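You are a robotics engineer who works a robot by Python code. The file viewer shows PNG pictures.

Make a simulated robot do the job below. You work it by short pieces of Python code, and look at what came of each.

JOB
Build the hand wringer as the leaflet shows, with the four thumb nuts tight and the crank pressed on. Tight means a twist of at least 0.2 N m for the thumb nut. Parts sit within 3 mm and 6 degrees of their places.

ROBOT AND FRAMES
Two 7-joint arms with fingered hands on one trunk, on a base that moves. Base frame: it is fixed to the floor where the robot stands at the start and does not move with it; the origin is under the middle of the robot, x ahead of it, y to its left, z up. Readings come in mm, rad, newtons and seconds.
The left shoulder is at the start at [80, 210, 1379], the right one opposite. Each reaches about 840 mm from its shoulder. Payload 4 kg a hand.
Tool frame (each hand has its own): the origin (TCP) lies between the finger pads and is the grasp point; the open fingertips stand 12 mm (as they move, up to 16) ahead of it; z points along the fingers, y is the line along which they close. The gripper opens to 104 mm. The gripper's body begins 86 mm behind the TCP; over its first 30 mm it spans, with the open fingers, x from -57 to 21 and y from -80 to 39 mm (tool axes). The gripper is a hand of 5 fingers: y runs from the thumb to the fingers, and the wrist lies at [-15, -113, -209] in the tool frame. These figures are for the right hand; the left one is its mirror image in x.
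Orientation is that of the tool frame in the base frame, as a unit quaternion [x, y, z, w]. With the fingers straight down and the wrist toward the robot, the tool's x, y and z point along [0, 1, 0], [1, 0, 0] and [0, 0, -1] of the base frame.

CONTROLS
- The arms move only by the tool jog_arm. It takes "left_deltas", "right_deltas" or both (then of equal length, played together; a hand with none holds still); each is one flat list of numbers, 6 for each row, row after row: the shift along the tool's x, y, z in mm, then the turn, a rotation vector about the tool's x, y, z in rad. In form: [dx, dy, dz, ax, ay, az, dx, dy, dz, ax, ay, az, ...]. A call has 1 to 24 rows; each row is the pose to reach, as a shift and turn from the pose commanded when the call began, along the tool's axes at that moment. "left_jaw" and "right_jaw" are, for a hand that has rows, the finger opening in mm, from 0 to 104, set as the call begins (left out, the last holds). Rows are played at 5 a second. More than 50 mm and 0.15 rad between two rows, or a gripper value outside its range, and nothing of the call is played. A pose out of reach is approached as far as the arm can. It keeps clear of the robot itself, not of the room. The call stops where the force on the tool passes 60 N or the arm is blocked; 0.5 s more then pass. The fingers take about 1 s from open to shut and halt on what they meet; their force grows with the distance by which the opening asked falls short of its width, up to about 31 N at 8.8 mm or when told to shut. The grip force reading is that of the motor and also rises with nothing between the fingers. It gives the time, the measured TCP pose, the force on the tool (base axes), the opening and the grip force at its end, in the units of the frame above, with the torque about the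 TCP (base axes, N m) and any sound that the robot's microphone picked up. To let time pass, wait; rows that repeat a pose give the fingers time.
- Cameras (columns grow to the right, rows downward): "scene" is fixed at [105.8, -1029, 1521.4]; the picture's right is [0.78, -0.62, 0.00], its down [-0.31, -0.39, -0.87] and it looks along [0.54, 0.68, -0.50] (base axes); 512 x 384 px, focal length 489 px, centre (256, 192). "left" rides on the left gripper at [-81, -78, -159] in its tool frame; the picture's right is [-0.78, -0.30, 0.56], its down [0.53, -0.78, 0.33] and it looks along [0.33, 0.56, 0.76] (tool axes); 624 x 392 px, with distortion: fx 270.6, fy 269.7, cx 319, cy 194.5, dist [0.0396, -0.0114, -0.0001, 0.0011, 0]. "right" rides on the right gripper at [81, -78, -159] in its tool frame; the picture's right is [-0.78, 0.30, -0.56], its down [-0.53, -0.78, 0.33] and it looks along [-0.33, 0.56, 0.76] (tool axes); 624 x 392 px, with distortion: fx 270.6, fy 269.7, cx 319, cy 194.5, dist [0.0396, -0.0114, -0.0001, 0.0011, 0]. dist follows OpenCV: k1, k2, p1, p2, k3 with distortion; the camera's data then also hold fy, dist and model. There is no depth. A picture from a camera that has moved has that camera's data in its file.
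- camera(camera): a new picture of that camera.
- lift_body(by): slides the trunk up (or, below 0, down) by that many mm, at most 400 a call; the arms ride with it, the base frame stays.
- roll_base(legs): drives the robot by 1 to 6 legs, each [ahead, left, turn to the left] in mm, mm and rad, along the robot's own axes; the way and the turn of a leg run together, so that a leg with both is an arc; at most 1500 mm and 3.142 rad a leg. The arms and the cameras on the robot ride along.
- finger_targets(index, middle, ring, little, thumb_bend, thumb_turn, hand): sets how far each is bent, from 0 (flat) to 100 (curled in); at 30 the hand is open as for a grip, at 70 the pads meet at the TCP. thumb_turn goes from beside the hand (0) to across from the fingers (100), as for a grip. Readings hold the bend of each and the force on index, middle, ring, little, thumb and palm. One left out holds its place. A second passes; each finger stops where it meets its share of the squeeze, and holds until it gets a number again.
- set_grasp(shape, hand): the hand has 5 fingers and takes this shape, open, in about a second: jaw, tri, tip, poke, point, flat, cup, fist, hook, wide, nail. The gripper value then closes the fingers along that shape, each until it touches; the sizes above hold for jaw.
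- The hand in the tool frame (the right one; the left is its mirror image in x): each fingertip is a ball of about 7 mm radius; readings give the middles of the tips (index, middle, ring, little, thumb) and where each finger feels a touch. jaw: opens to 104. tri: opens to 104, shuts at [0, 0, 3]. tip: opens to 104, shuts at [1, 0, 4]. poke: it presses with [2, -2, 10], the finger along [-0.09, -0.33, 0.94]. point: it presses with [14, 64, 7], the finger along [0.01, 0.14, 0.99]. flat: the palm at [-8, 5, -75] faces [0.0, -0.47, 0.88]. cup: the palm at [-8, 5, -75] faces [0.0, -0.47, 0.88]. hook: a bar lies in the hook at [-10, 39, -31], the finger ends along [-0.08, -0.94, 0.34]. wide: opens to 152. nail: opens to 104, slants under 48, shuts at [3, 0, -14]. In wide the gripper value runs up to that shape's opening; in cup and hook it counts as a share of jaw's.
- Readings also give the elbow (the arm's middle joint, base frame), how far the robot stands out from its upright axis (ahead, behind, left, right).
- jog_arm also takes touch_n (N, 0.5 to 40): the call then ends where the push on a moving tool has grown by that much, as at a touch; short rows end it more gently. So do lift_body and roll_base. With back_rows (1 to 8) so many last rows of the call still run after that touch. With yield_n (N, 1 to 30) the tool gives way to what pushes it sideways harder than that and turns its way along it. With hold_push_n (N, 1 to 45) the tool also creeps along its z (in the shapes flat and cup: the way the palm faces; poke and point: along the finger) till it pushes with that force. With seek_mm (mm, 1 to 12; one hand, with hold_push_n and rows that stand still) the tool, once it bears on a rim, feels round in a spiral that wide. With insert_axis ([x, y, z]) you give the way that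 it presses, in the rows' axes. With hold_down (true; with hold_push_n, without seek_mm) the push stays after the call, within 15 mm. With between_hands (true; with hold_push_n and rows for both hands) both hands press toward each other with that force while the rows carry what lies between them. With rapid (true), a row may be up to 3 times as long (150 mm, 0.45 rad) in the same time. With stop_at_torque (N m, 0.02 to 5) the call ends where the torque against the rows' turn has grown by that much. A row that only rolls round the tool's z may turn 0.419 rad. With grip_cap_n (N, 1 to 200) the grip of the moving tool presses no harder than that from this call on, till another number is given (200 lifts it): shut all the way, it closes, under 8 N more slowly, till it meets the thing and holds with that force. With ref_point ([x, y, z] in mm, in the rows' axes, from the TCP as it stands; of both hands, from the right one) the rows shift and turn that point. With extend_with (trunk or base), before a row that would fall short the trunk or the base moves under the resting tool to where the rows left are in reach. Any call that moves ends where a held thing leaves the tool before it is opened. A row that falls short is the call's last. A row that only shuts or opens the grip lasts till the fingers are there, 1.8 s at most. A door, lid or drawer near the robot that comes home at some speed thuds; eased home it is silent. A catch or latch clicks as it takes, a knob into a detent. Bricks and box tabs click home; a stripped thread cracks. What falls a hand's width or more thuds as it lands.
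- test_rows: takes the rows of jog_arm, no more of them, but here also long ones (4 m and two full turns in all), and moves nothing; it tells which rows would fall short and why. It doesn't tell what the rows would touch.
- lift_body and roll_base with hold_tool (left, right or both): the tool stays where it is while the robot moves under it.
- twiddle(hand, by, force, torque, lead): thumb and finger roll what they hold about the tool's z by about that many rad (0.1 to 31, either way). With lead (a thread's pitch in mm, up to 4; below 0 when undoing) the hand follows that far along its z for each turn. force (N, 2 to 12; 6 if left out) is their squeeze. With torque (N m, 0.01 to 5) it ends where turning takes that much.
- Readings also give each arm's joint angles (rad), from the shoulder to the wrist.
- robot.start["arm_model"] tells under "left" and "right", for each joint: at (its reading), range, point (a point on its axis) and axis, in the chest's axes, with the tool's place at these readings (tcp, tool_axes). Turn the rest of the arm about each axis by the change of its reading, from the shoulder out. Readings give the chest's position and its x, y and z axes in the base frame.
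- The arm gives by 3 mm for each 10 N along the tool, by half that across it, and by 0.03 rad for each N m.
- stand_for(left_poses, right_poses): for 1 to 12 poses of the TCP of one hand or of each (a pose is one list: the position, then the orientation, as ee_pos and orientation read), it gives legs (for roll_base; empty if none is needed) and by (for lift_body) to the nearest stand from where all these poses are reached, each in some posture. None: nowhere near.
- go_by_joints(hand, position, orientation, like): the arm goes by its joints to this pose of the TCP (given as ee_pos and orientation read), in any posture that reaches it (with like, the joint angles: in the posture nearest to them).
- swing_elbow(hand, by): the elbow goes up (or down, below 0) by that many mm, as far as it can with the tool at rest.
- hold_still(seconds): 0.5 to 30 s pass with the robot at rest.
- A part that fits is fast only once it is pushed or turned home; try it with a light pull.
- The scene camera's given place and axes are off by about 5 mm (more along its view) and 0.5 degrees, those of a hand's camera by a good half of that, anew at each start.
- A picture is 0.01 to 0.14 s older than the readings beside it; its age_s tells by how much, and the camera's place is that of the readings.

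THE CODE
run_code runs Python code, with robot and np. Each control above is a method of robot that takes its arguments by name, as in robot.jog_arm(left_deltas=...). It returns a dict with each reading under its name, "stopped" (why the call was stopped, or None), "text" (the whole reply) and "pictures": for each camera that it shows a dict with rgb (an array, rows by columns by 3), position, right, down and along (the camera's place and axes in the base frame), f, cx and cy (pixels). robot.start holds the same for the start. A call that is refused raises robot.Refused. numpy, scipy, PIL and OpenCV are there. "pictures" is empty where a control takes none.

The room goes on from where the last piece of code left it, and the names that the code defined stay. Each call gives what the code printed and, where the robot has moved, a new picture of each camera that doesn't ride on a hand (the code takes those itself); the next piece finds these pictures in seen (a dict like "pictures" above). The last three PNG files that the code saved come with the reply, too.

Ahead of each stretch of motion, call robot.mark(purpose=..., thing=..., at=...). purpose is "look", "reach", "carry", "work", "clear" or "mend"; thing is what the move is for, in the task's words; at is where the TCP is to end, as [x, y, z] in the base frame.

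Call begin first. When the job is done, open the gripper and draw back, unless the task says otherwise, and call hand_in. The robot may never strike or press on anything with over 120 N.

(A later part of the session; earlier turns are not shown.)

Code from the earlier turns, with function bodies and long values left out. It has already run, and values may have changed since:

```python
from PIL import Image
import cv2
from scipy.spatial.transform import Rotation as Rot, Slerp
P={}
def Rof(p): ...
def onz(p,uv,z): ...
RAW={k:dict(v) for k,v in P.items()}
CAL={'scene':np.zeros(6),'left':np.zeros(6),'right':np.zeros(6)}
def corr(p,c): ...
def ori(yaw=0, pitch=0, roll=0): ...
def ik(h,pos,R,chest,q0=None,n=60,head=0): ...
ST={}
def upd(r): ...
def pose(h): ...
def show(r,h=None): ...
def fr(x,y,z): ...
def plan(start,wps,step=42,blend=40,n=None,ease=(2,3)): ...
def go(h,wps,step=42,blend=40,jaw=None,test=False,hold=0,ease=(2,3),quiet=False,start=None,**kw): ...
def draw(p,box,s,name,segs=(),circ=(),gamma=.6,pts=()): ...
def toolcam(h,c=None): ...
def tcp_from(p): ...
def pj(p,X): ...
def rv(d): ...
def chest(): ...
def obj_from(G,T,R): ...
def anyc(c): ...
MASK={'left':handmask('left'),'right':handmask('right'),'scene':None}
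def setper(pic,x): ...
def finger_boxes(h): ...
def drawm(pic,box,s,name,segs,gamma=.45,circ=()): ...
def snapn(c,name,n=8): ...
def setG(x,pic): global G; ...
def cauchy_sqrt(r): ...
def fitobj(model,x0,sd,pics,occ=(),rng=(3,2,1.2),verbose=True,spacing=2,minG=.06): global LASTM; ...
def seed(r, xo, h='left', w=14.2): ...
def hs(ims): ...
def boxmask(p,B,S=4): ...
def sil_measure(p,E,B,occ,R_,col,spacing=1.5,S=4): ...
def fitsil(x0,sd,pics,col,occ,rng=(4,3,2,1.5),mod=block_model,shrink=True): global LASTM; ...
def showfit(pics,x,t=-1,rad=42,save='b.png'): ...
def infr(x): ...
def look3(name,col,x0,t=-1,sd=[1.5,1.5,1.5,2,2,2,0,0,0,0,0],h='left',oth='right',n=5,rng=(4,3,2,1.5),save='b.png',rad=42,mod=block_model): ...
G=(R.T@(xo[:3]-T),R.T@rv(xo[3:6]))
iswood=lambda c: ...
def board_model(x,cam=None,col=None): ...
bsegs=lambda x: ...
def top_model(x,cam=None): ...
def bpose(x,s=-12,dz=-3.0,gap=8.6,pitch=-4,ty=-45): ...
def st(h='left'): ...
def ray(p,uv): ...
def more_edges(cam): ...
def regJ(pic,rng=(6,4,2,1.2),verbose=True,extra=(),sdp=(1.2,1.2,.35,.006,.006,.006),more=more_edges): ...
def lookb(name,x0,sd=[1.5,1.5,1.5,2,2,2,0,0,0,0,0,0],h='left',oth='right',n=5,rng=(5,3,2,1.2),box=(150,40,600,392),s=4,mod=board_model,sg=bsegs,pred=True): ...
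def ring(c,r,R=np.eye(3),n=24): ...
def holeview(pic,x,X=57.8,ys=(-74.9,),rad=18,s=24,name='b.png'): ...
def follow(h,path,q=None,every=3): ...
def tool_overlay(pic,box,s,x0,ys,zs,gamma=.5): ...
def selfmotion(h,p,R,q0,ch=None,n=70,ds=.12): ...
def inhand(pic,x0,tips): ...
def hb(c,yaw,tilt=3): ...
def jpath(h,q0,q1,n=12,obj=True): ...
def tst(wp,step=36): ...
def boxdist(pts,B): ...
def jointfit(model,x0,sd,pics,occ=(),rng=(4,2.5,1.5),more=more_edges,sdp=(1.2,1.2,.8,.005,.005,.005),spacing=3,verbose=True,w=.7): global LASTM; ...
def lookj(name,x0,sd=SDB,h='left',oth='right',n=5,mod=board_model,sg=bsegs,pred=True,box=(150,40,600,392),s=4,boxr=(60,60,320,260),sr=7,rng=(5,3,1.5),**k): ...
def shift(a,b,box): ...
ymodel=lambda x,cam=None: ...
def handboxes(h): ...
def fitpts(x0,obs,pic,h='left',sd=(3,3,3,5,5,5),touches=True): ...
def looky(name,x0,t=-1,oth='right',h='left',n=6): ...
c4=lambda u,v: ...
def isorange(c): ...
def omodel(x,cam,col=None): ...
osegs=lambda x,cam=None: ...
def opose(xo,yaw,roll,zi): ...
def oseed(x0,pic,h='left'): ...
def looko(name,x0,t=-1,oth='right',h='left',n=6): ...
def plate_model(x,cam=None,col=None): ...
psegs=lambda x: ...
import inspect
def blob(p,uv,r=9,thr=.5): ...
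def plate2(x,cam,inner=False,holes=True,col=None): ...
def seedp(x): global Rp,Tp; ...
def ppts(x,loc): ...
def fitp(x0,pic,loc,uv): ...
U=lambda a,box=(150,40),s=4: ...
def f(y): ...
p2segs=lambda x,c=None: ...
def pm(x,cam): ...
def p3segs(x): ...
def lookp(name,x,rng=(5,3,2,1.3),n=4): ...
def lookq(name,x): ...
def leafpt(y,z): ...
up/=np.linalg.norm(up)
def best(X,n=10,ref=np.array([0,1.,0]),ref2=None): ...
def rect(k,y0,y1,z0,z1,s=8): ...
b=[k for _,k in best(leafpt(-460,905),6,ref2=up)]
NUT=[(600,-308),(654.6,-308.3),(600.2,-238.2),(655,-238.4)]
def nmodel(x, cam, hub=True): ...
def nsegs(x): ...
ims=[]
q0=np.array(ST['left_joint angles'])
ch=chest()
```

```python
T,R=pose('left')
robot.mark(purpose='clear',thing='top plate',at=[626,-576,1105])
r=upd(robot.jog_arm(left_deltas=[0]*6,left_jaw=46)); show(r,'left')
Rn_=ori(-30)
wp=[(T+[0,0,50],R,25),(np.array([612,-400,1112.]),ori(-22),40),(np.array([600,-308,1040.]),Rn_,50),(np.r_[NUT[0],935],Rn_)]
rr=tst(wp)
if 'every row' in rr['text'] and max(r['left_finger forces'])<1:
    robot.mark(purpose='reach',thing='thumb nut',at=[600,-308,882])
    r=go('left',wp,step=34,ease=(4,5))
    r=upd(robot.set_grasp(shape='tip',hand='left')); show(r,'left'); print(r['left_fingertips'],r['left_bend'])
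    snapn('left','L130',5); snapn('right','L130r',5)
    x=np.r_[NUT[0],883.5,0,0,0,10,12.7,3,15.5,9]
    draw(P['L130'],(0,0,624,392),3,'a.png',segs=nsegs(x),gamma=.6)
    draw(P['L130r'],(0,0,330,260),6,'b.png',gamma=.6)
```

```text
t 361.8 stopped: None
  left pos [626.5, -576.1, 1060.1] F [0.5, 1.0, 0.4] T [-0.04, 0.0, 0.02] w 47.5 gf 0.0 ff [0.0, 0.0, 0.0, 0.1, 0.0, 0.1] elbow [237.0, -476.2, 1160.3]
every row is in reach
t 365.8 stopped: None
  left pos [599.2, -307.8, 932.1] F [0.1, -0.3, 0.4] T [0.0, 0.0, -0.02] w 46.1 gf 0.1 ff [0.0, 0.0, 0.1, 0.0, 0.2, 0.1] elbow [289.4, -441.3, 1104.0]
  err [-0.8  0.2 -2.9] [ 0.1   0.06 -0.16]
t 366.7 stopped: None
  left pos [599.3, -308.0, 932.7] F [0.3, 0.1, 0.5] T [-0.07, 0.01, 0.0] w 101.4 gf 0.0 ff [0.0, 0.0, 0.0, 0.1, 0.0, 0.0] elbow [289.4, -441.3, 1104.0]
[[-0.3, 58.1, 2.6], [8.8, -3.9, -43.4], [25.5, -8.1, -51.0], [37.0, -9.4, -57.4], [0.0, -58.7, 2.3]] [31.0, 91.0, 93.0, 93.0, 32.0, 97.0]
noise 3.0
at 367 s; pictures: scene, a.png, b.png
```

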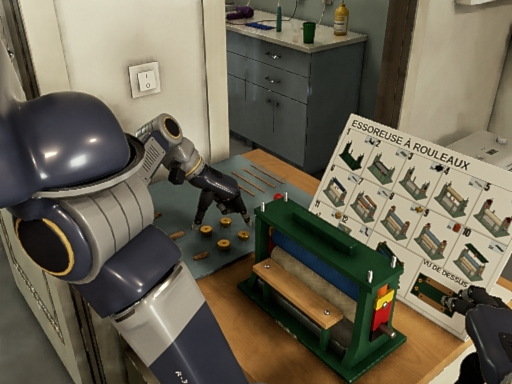

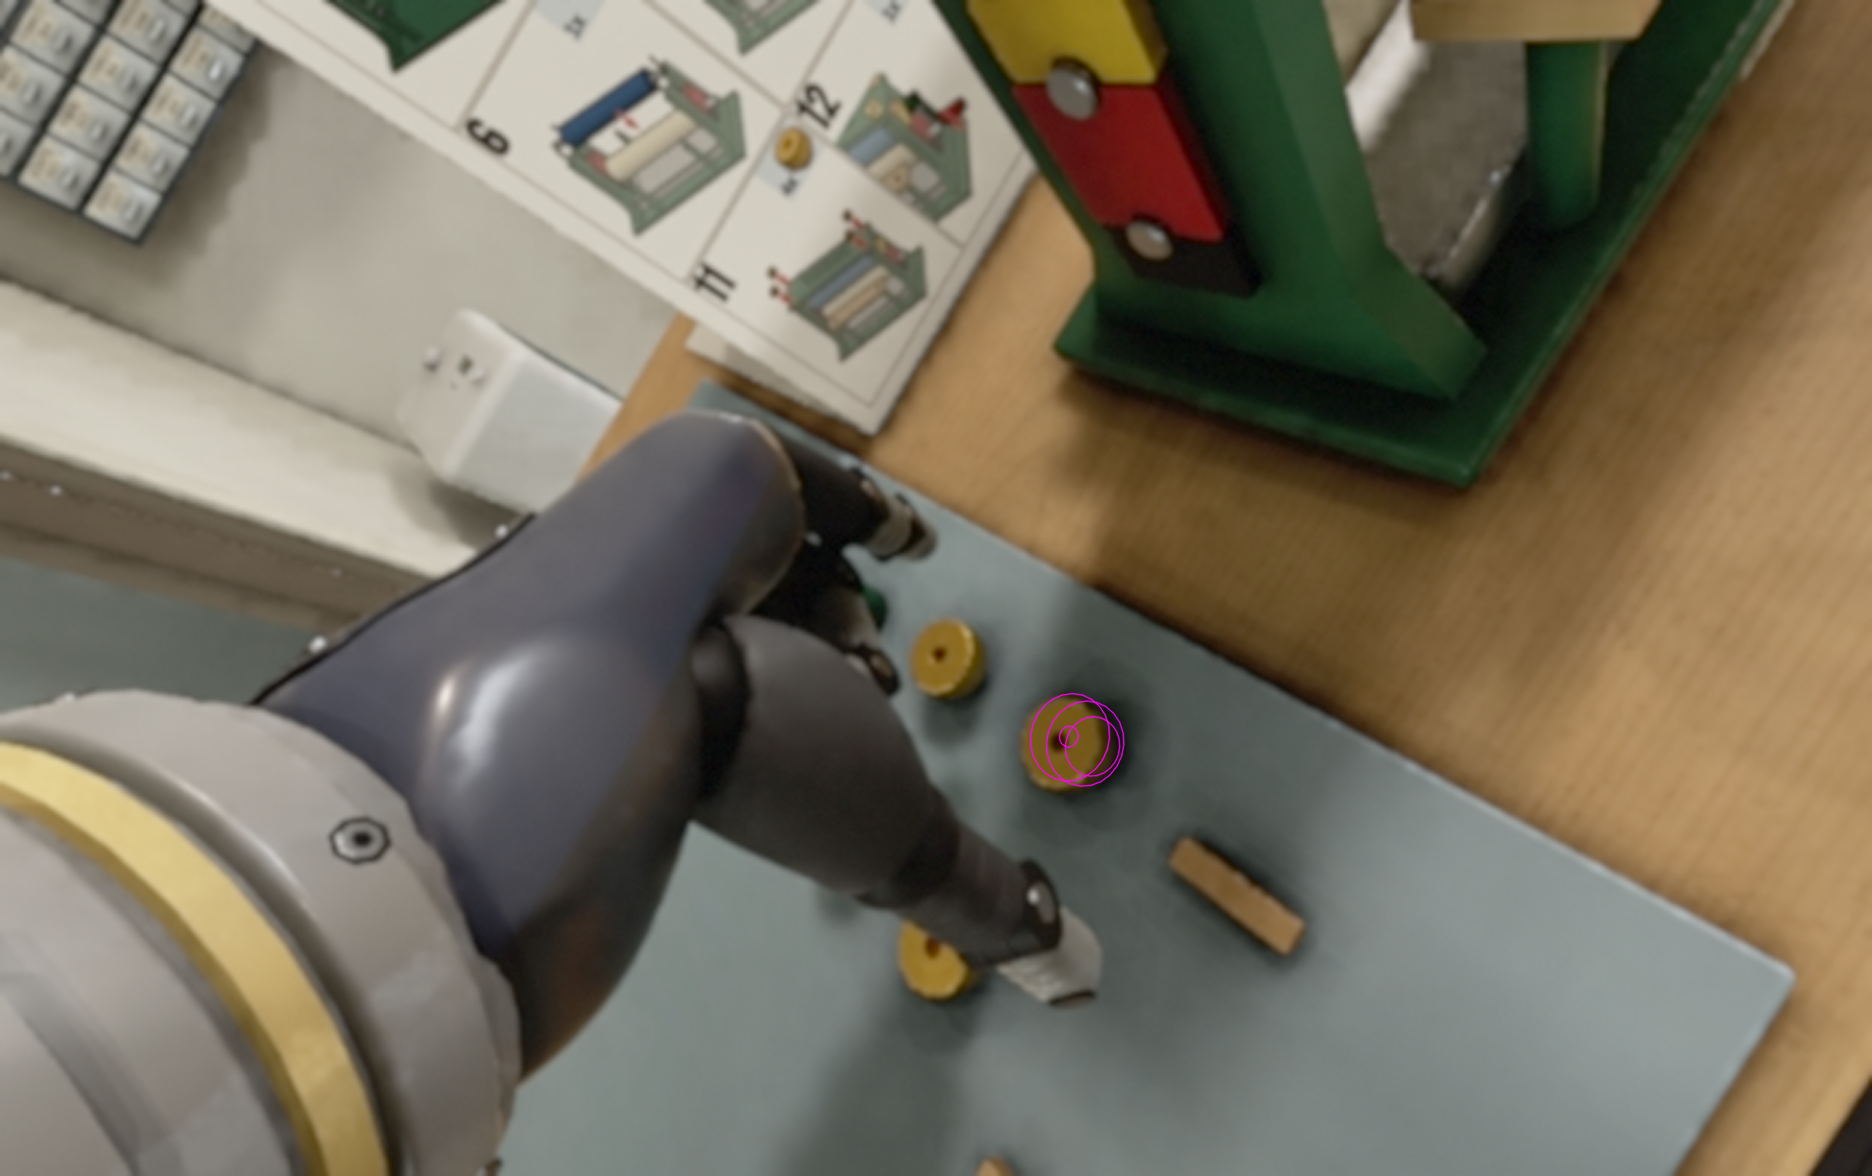

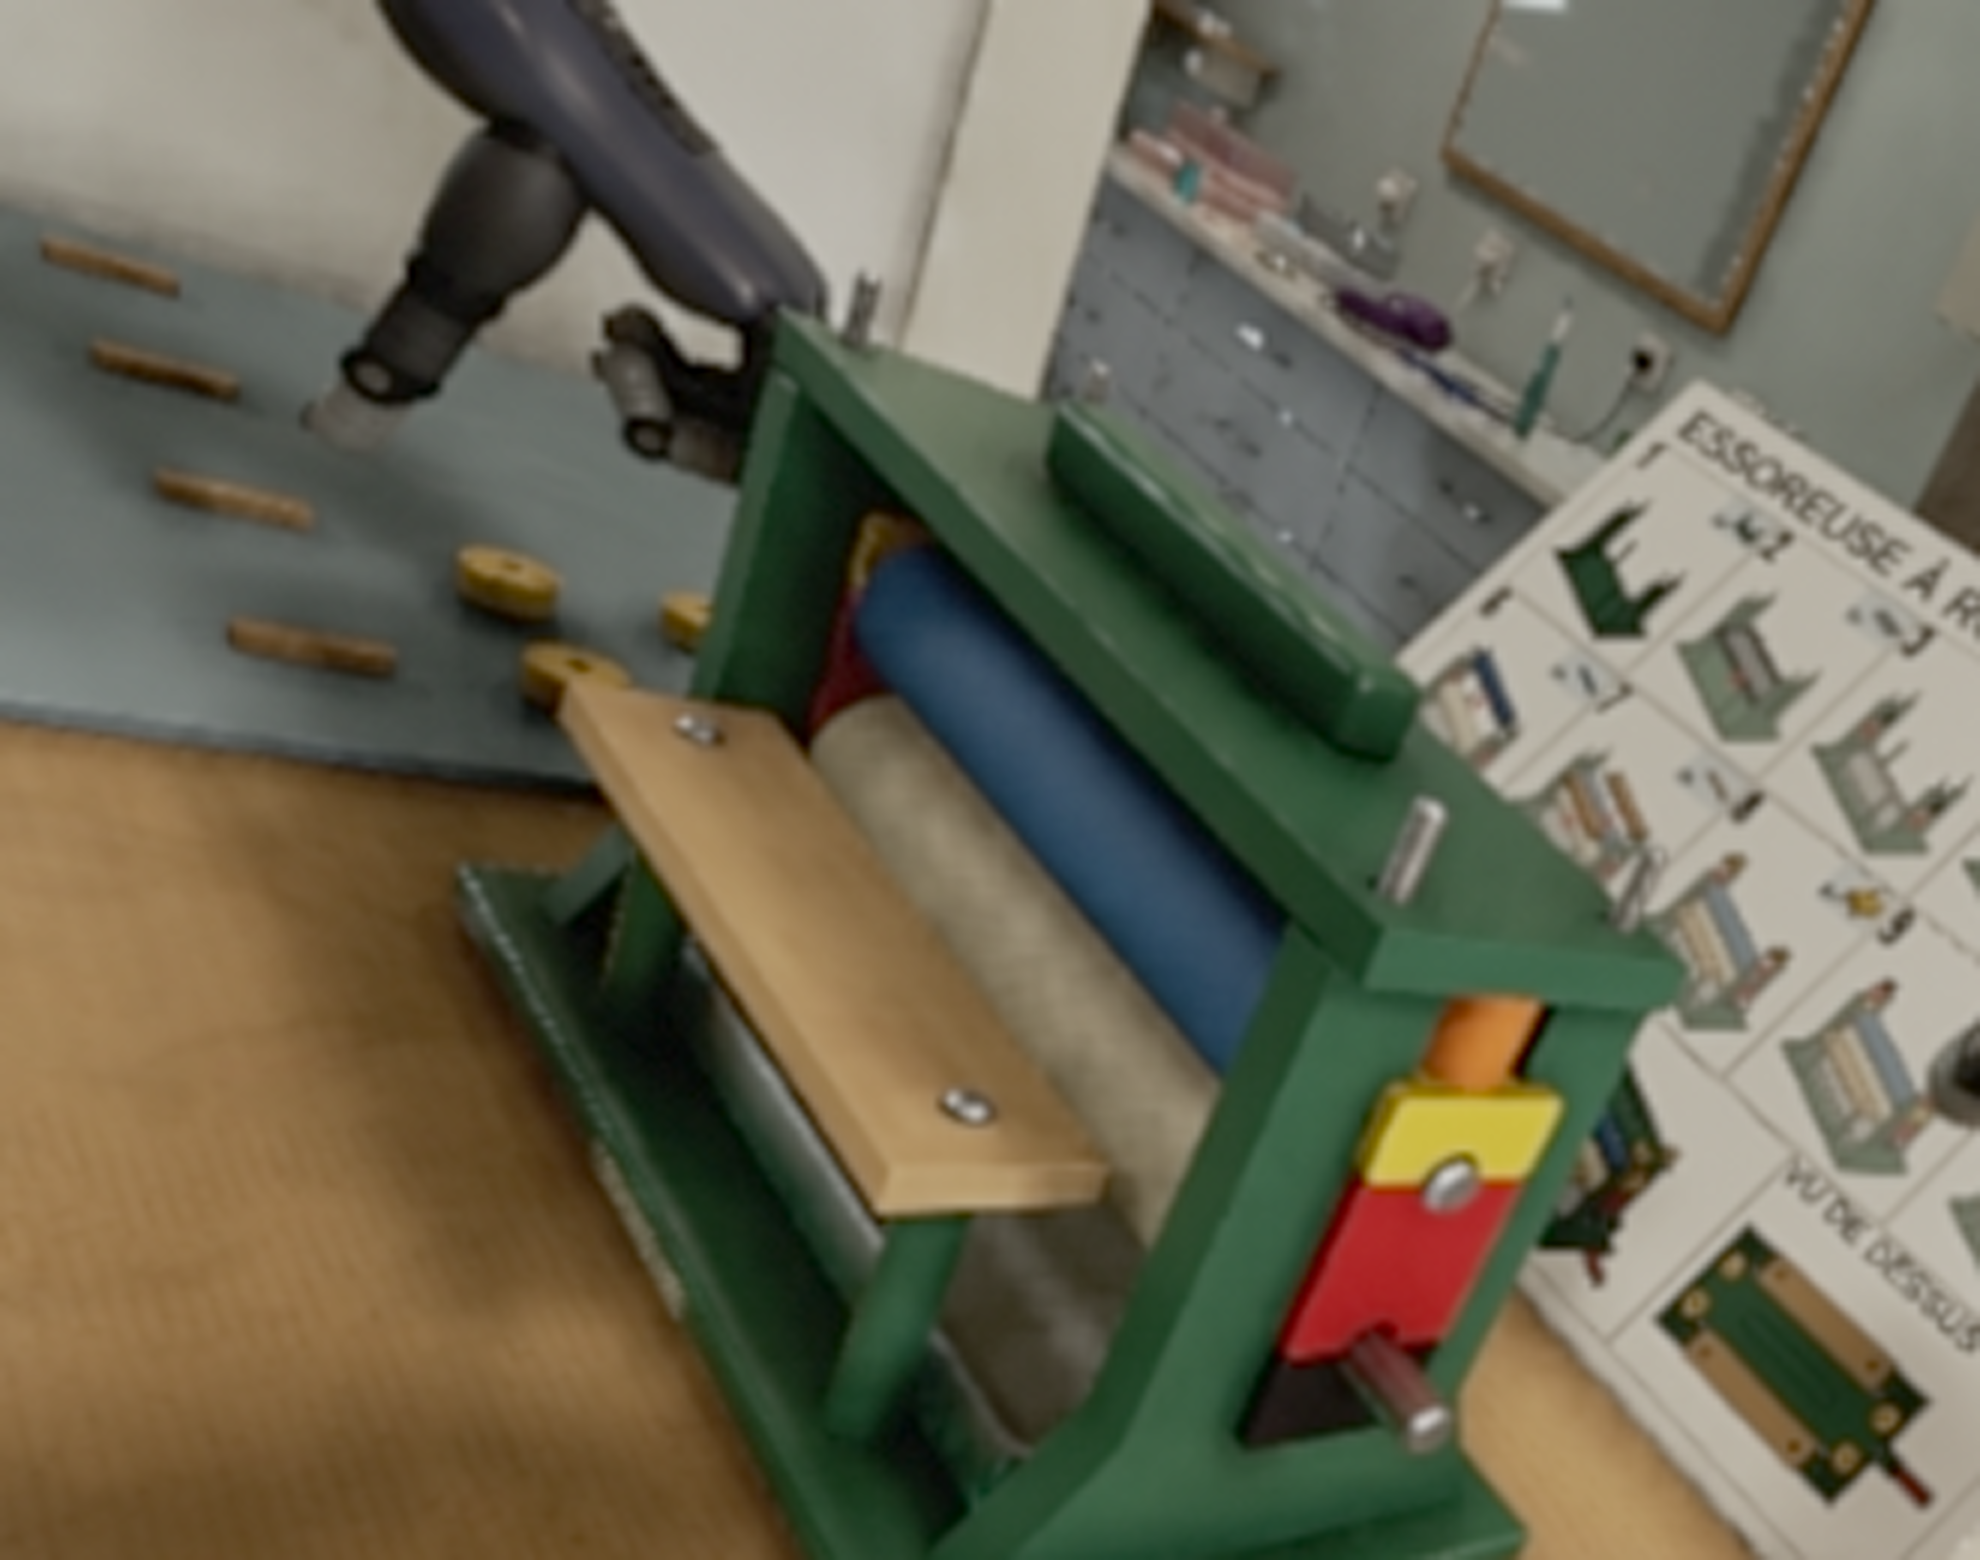

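```python
XN=np.r_[0,0,883.5,0,0,0,10,12.7,3,15.5,9]
def fitnut(pic,c,sdz=0):
    x=XN.copy(); x[:2]=c
    # coarse: dark hole centroid near the prediction
    p=P[pic]; u=pj(p,x[:3]); im=p['rgb'].astype(float); r=int(12*270/np.linalg.norm(x[:3]-p['position']))+6; u0,v0=u.round().astype(int)
    w=im[v0-r:v0+r+1,u0-r:u0+r+1]; yel=(w[...,0]>1.25*w[...,2]+10)&(w[...,0]>60); from scipy.ndimage import binary_fill_holes,label
    hole=binary_fill_holes(yel)&(w.sum(2)<.55*np.median(w.sum(2)[yel])); lb,n=label(hole)
    cand=[(np.hypot(*(np.argwhere(lb==i).mean(0)-r)),np.argwhere(lb==i).mean(0)) for i in range(1,n+1) if (lb==i).sum()>3]
    if cand: m=min(cand,key=lambda t:t[0])[1]; x[:3]=onz(p,np.array([u0-r+m[1],v0-r+m[0]]),x[2])
    return fitobj(lambda x,c:nmodel(x,c,False),x,[2,2,sdz,0,0,0,0,0,0,0,0],[pic],occ=finger_boxes('left'),rng=(2,1.3),spacing=1.5)
xs=[fitnut('L130',c) for c in NUT[:2]]
u=U([(1185,838),(1170,862),(1305,925),(1290,955)],(0,0),3); print([onz(P['L130'],q,874.5).round(1) for q in u])
drawm('L130',(280,180,460,340),10,'a.png',nsegs(xs[0])+nsegs(xs[1]),gamma=.6); print(pose('left')[0],tcp_from(P['L130'])[0])
```

```text
fit [602.1, -304.99, 883.5, 0.0, 0.0, 0.0, 10.0, 12.7, 3.0, 15.5, 9.0] sd [0.14, 0.15] {'L130': 54}
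fit [656.81, -305.27, 883.5, 0.0, 0.0, 0.0, 10.0, 12.7, 3.0, 15.5, 9.0] sd [0.19, 0.18] {'L130': 43}
[array([ 560. , -302.9,  874.5]), array([ 560.1, -295.4,  874.5]), array([ 526.2, -303.1,  874.5]), array([ 525.6, -295.2,  874.5])]
[ 599.3 -308.   932.7] [ 600.36701145 -305.14766299  933.84785486]
at 367 s; pictures: a.png
```

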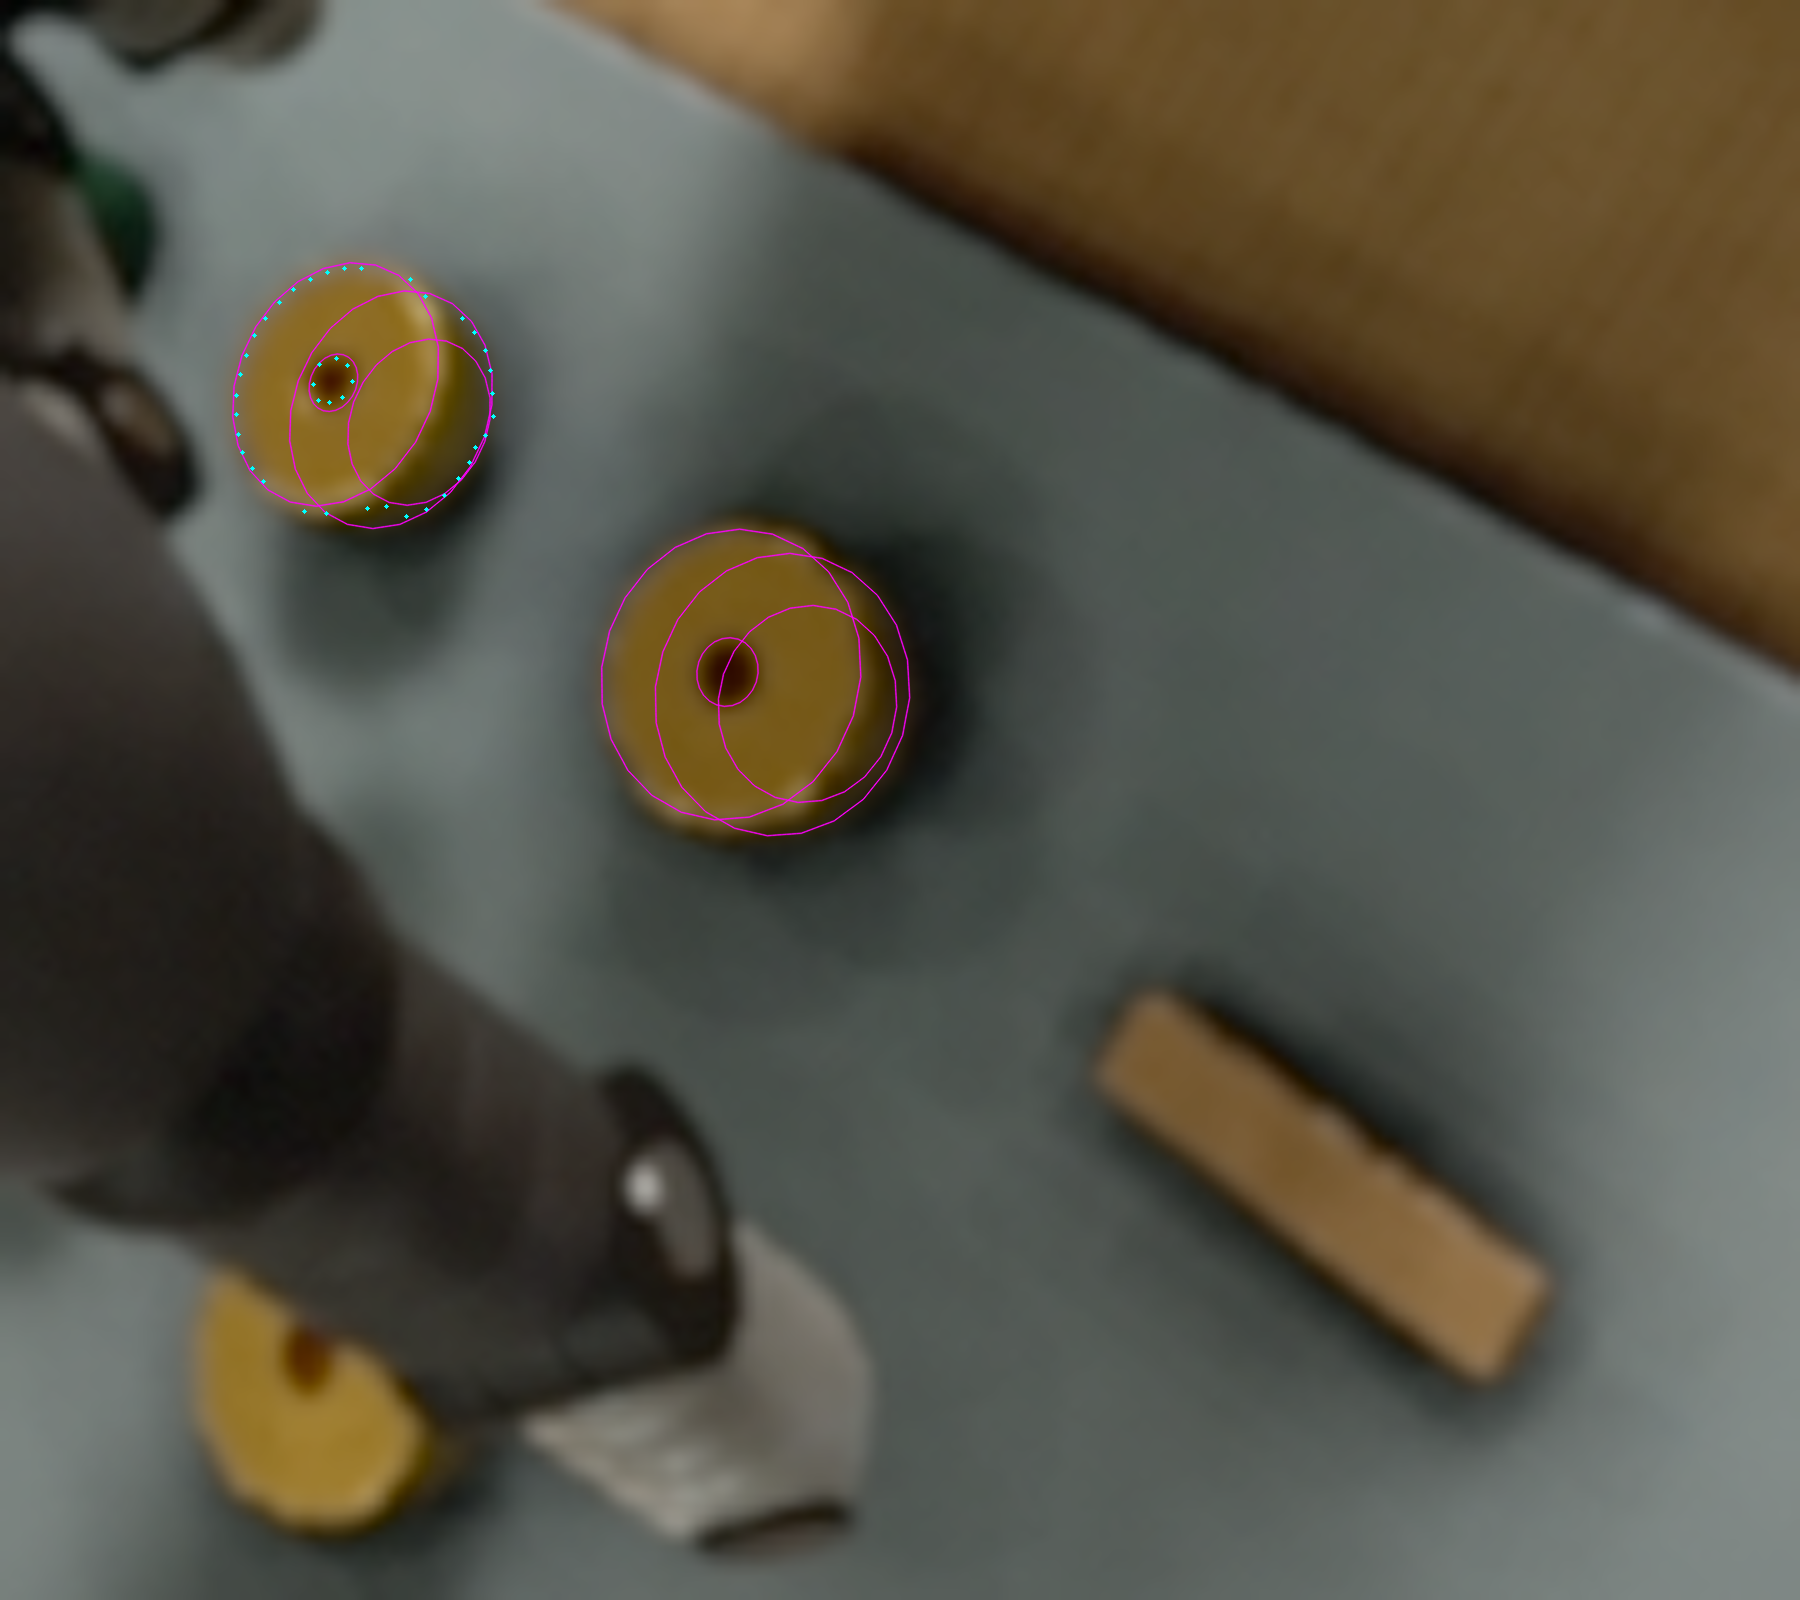

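```python
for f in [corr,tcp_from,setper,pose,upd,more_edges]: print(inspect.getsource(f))
print(CAL, RAW['L130']['state']['left_ee_pos'])
for k in ['L120','L121','L122','L130']: print(k,RAW[k]['state']['left_ee_pos'],tcp_from(P[k])[0].round(1),RAW[k]['state']['left_orientation'])
```

```text
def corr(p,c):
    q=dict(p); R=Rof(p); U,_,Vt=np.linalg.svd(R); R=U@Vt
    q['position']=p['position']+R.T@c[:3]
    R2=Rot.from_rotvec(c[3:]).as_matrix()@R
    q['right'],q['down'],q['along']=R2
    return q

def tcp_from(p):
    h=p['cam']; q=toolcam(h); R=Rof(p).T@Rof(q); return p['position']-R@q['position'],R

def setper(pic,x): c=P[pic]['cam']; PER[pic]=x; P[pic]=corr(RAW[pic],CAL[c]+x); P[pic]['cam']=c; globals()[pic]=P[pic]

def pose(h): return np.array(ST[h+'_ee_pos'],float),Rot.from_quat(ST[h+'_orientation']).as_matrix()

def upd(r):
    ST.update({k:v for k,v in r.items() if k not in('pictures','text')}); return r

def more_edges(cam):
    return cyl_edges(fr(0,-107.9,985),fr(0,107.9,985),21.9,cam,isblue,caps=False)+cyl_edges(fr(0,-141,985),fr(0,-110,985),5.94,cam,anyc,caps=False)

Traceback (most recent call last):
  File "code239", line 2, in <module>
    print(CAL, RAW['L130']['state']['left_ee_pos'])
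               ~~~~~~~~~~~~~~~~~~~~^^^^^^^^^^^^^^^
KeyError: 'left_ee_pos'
at 367 s; pictures: none, as the robot has not moved
```

```python
print(CAL)
T,R=pose('left'); p=RAW['L130']
print('raw cam in tool',(R.T@(p['position']-T)).round(2)); print((Rof(p)@R).round(4)); q=toolcam('left'); print(q['position'].round(2)); print(Rof(q).round(4)); print((R.T@(P['L130']['position']-T)).round(2)); print((Rof(P['L130'])@R).round(4))
print(RAW['L130']['state'].keys(), RAW['L130']['state'].get('clock'))
```

```text
{'scene': array([-0.82085283,  0.82422668,  1.95465198,  0.00492484, -0.00946878,
       -0.00483934]), 'left': array([-0.65445047,  5.55126054, -6.20644456,  0.00300562, -0.00410732,
       -0.00101158]), 'right': array([ 1.16100226,  2.0382661 , -1.44317929, -0.00237023,  0.00368044,
        0.00043718])}
raw cam in tool [ -78.47  -78.6  -160.06]
[[-0.7759 -0.2951  0.5576]
 [ 0.535  -0.7762  0.3336]
 [ 0.3344  0.5573  0.76  ]]
[ -79.9   -85.47 -162.34]
[[-0.7776 -0.2983  0.5535]
 [ 0.534  -0.7781  0.3308]
 [ 0.3321  0.5528  0.7643]]
[ -77.07  -86.18 -163.29]
[[-0.7767 -0.2981  0.5549]
 [ 0.5348 -0.7776  0.3308]
 [ 0.3328  0.5537  0.7633]]
dict_keys(['stopped', 'taken']) None
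at 367 s; pictures: none, as the robot has not moved
```

```python
def nut_rel(pic,x):
    T,R=tcp_from(P[pic]); return R.T@(x[:3]-T)
def down_to_nut(pic,x,name):
    T,R=pose('left'); Tc,_=tcp_from(P[pic]); tgt=T+(np.r_[x[:2],882.2]-Tc)
    r=go('left',[(T+(tgt-T)*[1,1,.45],Rn_,5),(tgt,Rn_)],step=11,jaw=38,ease=(1,2),quiet=True); show(r,'left'); print(r['left_fingertips'])
    snapn('left',name,4); y=fitnut(name,x[:2]); print('nut in tool',nut_rel(name,y).round(1))
    draw(P[name],(260,160,420,320),10,'a.png',segs=nsegs(y),gamma=.6,circ=[(tcp_from(P[name])[0]+tcp_from(P[name])[1]@np.array(r['left_fingertips'][i]),7) for i in(0,4)]); return y
xn=down_to_nut('L130',xs[0],'L131')
```

```text
t 368.6 stopped: None
  left pos [602.3, -308.5, 882.3] F [0.3, 0.0, 0.1] T [-0.01, 0.02, 0.0] w 37.3 gf 0.1 ff [0.0, 0.0, 0.1, 0.0, 0.1, 0.1] elbow [278.0, -429.7, 1087.2]
[[-0.1, 27.1, 4.2], [9.2, -4.4, -46.2], [25.2, -6.6, -55.3], [37.1, -9.3, -62.0], [-0.1, -28.5, 2.3]]
noise 8.89
fit [601.14, -307.49, 883.5, 0.0, 0.0, 0.0, 10.0, 12.7, 3.0, 15.5, 9.0] sd [0.13, 0.12] {'L131': 66}
nut in tool [-0.3 -1.2 -1.3]
at 369 s; pictures: scene, a.png
```

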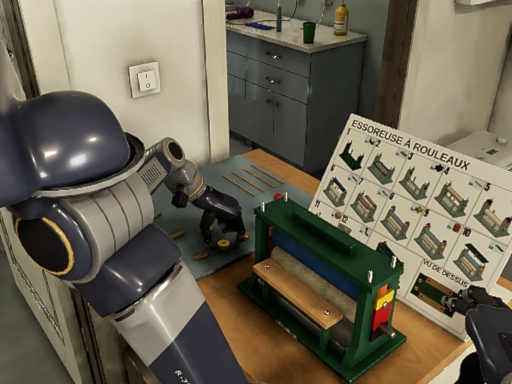

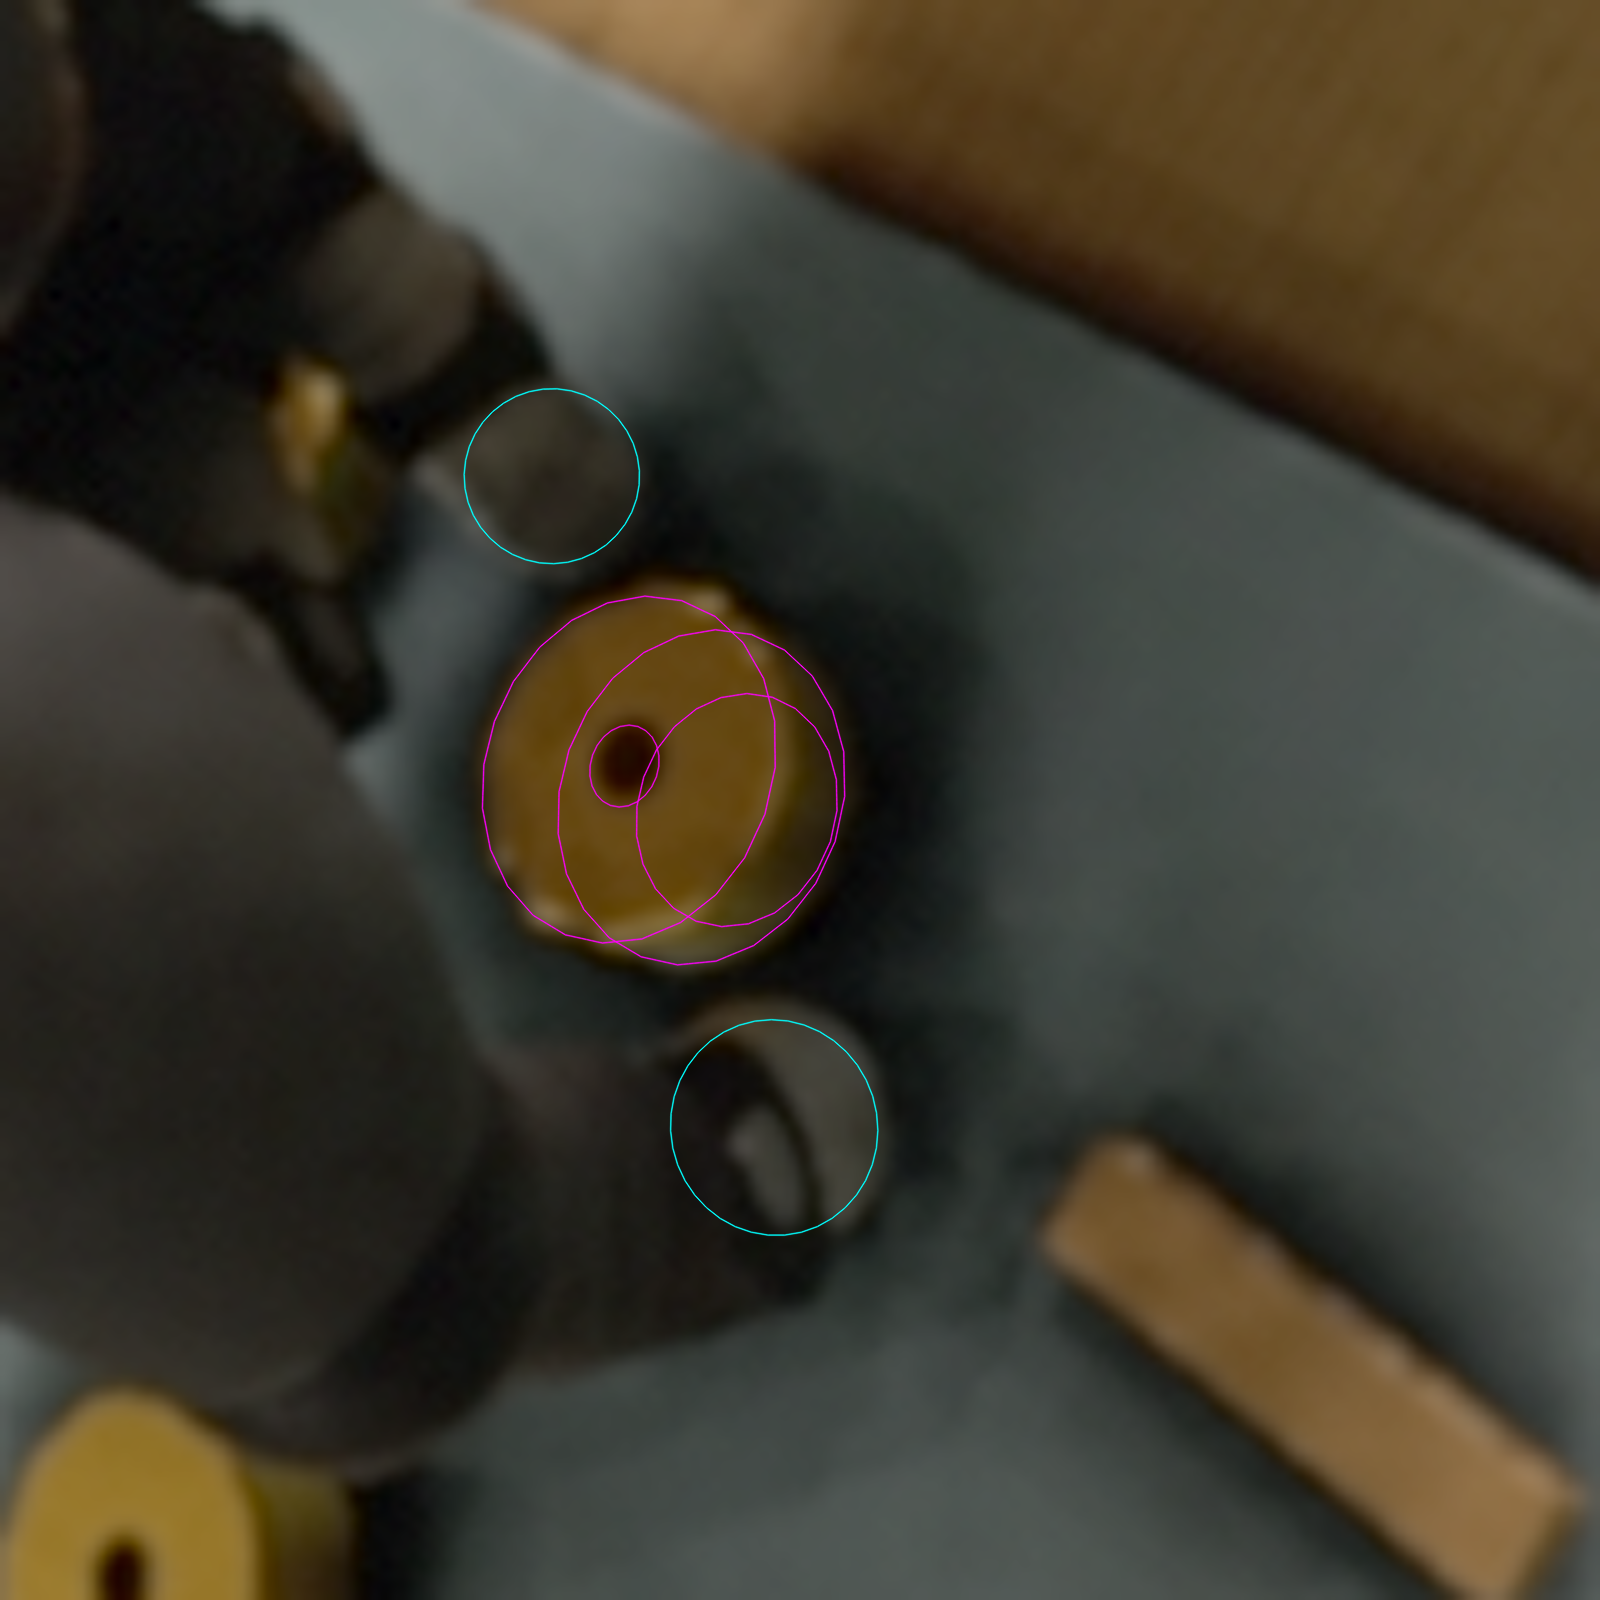

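```python
r=upd(robot.jog_arm(left_deltas=[0]*6,left_jaw=0,grip_cap_n=10)); show(r,'left'); print(r['left_fingertips'],r.get('left_touch'))
snapn('left','L132',4); y=fitnut('L132',xn[:2]); print('nut in tool',nut_rel('L132',y).round(1))
y2=fitobj(lambda x,c:nmodel(x,c,False),y,[2,2,1,4,4,0,0,.4,.4,0,0],['L132'],occ=finger_boxes('left'),rng=(2,1.3),spacing=1.5)
drawm('L132',(260,160,420,320),10,'a.png',nsegs(y2),gamma=.6);
```

```text
t 370.1 stopped: None
  left pos [602.2, -308.4, 882.5] F [-0.2, -0.3, 0.7] T [0.0, 0.06, 0.01] w 21.2 gf 10.1 ff [8.1, 0.1, 0.1, 0.1, 8.1, 0.0] elbow [278.0, -429.7, 1087.2]
[[-1.1, 15.4, 4.1], [7.8, -3.0, -51.7], [25.1, -7.8, -61.8], [36.3, -8.3, -67.1], [0.3, -18.8, 2.5]] [[-2.3, 11.7, 3.6], None, None, None, [-2.4, -14.4, 3.4]]
noise 4.7
fit [600.04, -308.75, 883.5, 0.0, 0.0, 0.0, 10.0, 12.7, 3.0, 15.5, 9.0] sd [0.15, 0.14] {'L132': 43}
nut in tool [-1.9 -1.3 -1.1]
fit [599.79, -308.89, 883.76, 1.83, 1.12, 0.0, 10.0, 13.14, 2.95, 15.5, 9.0] sd [0.65, 0.22, 0.92, 1.62, 1.76, 0.13, 0.15] {'L132': 43}
at 370 s; pictures: scene, a.png
```

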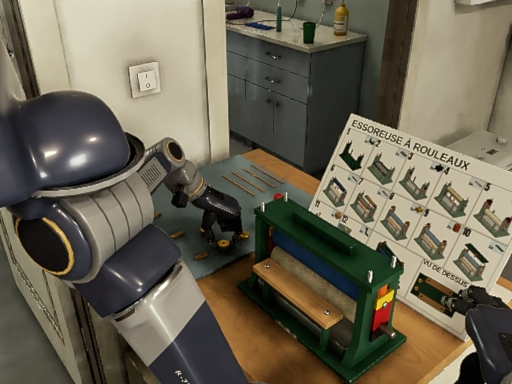

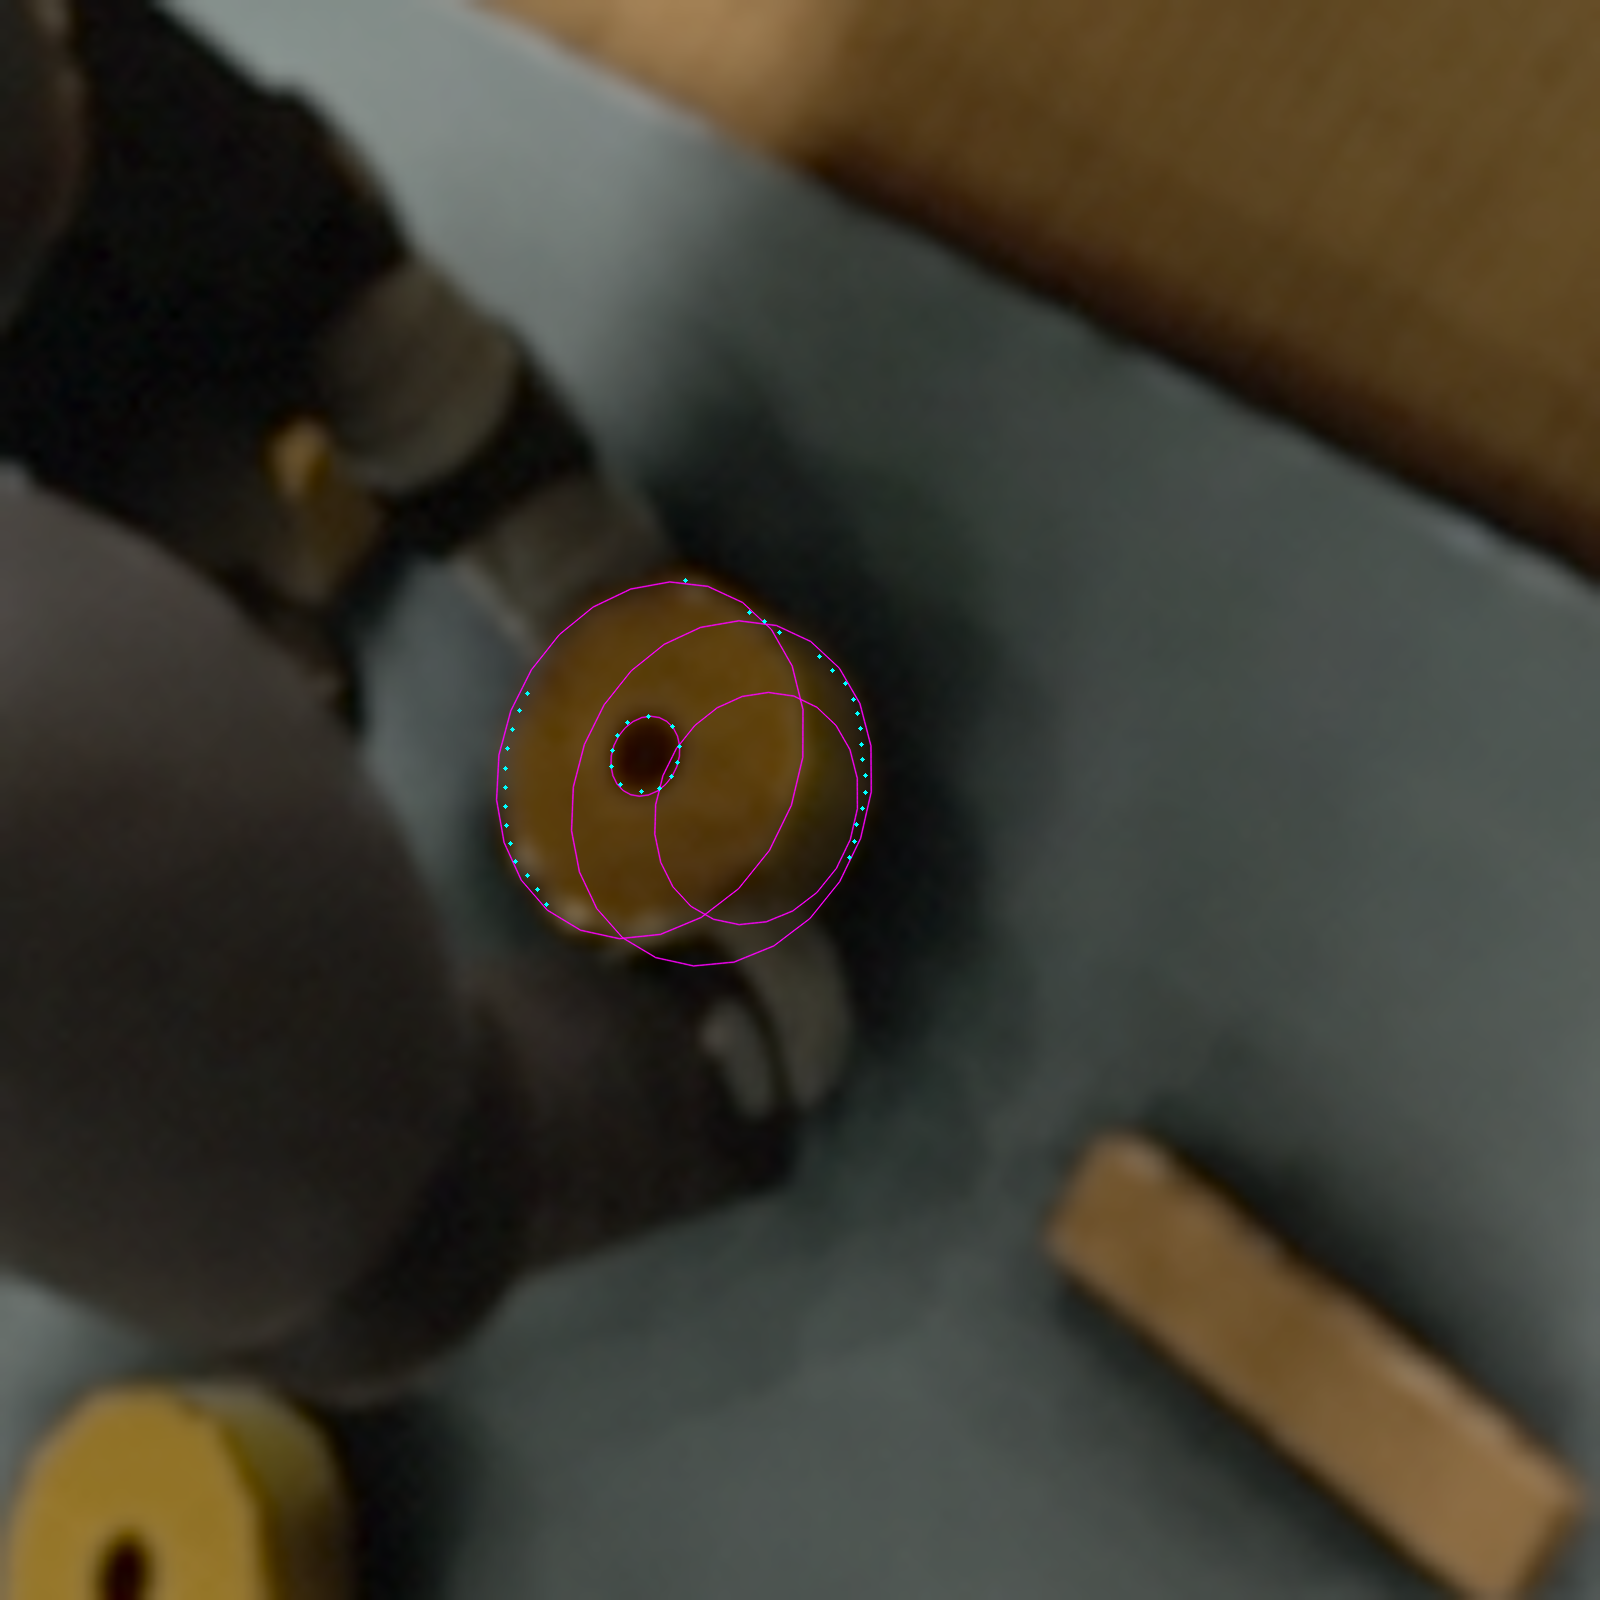

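```python
def fitheld(pic,x,free=True):
    To,Ro=obj_from(G,*tcp_from(P[pic])); x=x.copy(); x[:3]=To; x[3:6]=np.degrees(Rot.from_matrix(Ro).as_rotvec())
    x=fitobj(lambda x,c:nmodel(x,c,False),x,[2,2,.5,4,4,0,0,0,0,0,0],[pic],occ=finger_boxes('left'),rng=(4,2,1.3),spacing=1.5)
    print('nut in tool',nut_rel(pic,x).round(1)); return x
XN[7]=12.9; y[7]=12.9; setG(y,'L132')
T,R=pose('left'); S1_=fr(-28.45,-124.9,1058.7)
robot.mark(purpose='carry',thing='thumb nut',at=(S1_+[0,0,14]).round().tolist())
r=go('left',[(T+[0,0,45],R)],step=14,ease=(2,1),quiet=True); show(r,'left'); print(r['left_fingertips'],r.get('left_touch'))
snapn('left','L133',4); y=fitheld('L133',y)
drawm('L133',(260,160,420,320),10,'a.png',nsegs(y),gamma=.6);
```

```text
t 371.5 stopped: None
  left pos [602.6, -307.9, 927.5] F [-0.9, 0.1, -1.3] T [0.0, 0.0, 0.02] w 22.0 gf 9.7 ff [9.2, 0.1, 0.0, 0.0, 9.2, 0.0] elbow [290.4, -437.4, 1104.8]
[[-1.1, 15.4, 4.1], [7.6, -1.7, -58.7], [25.1, -4.8, -66.1], [37.4, -4.8, -71.2], [-0.2, -19.3, 2.2]] [[-1.5, 12.4, 4.6], None, None, None, [-1.5, -14.0, 3.0]]
fit [600.75, -307.35, 929.45, 2.29, 0.37, 0.09, 10.0, 12.9, 3.0, 15.5, 9.0] sd [0.35, 0.18, 0.46, 1.6, 1.86] {'L133': 42}
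nut in tool [-2.5 -1.3 -1.2]
at 372 s; pictures: scene, a.png
```

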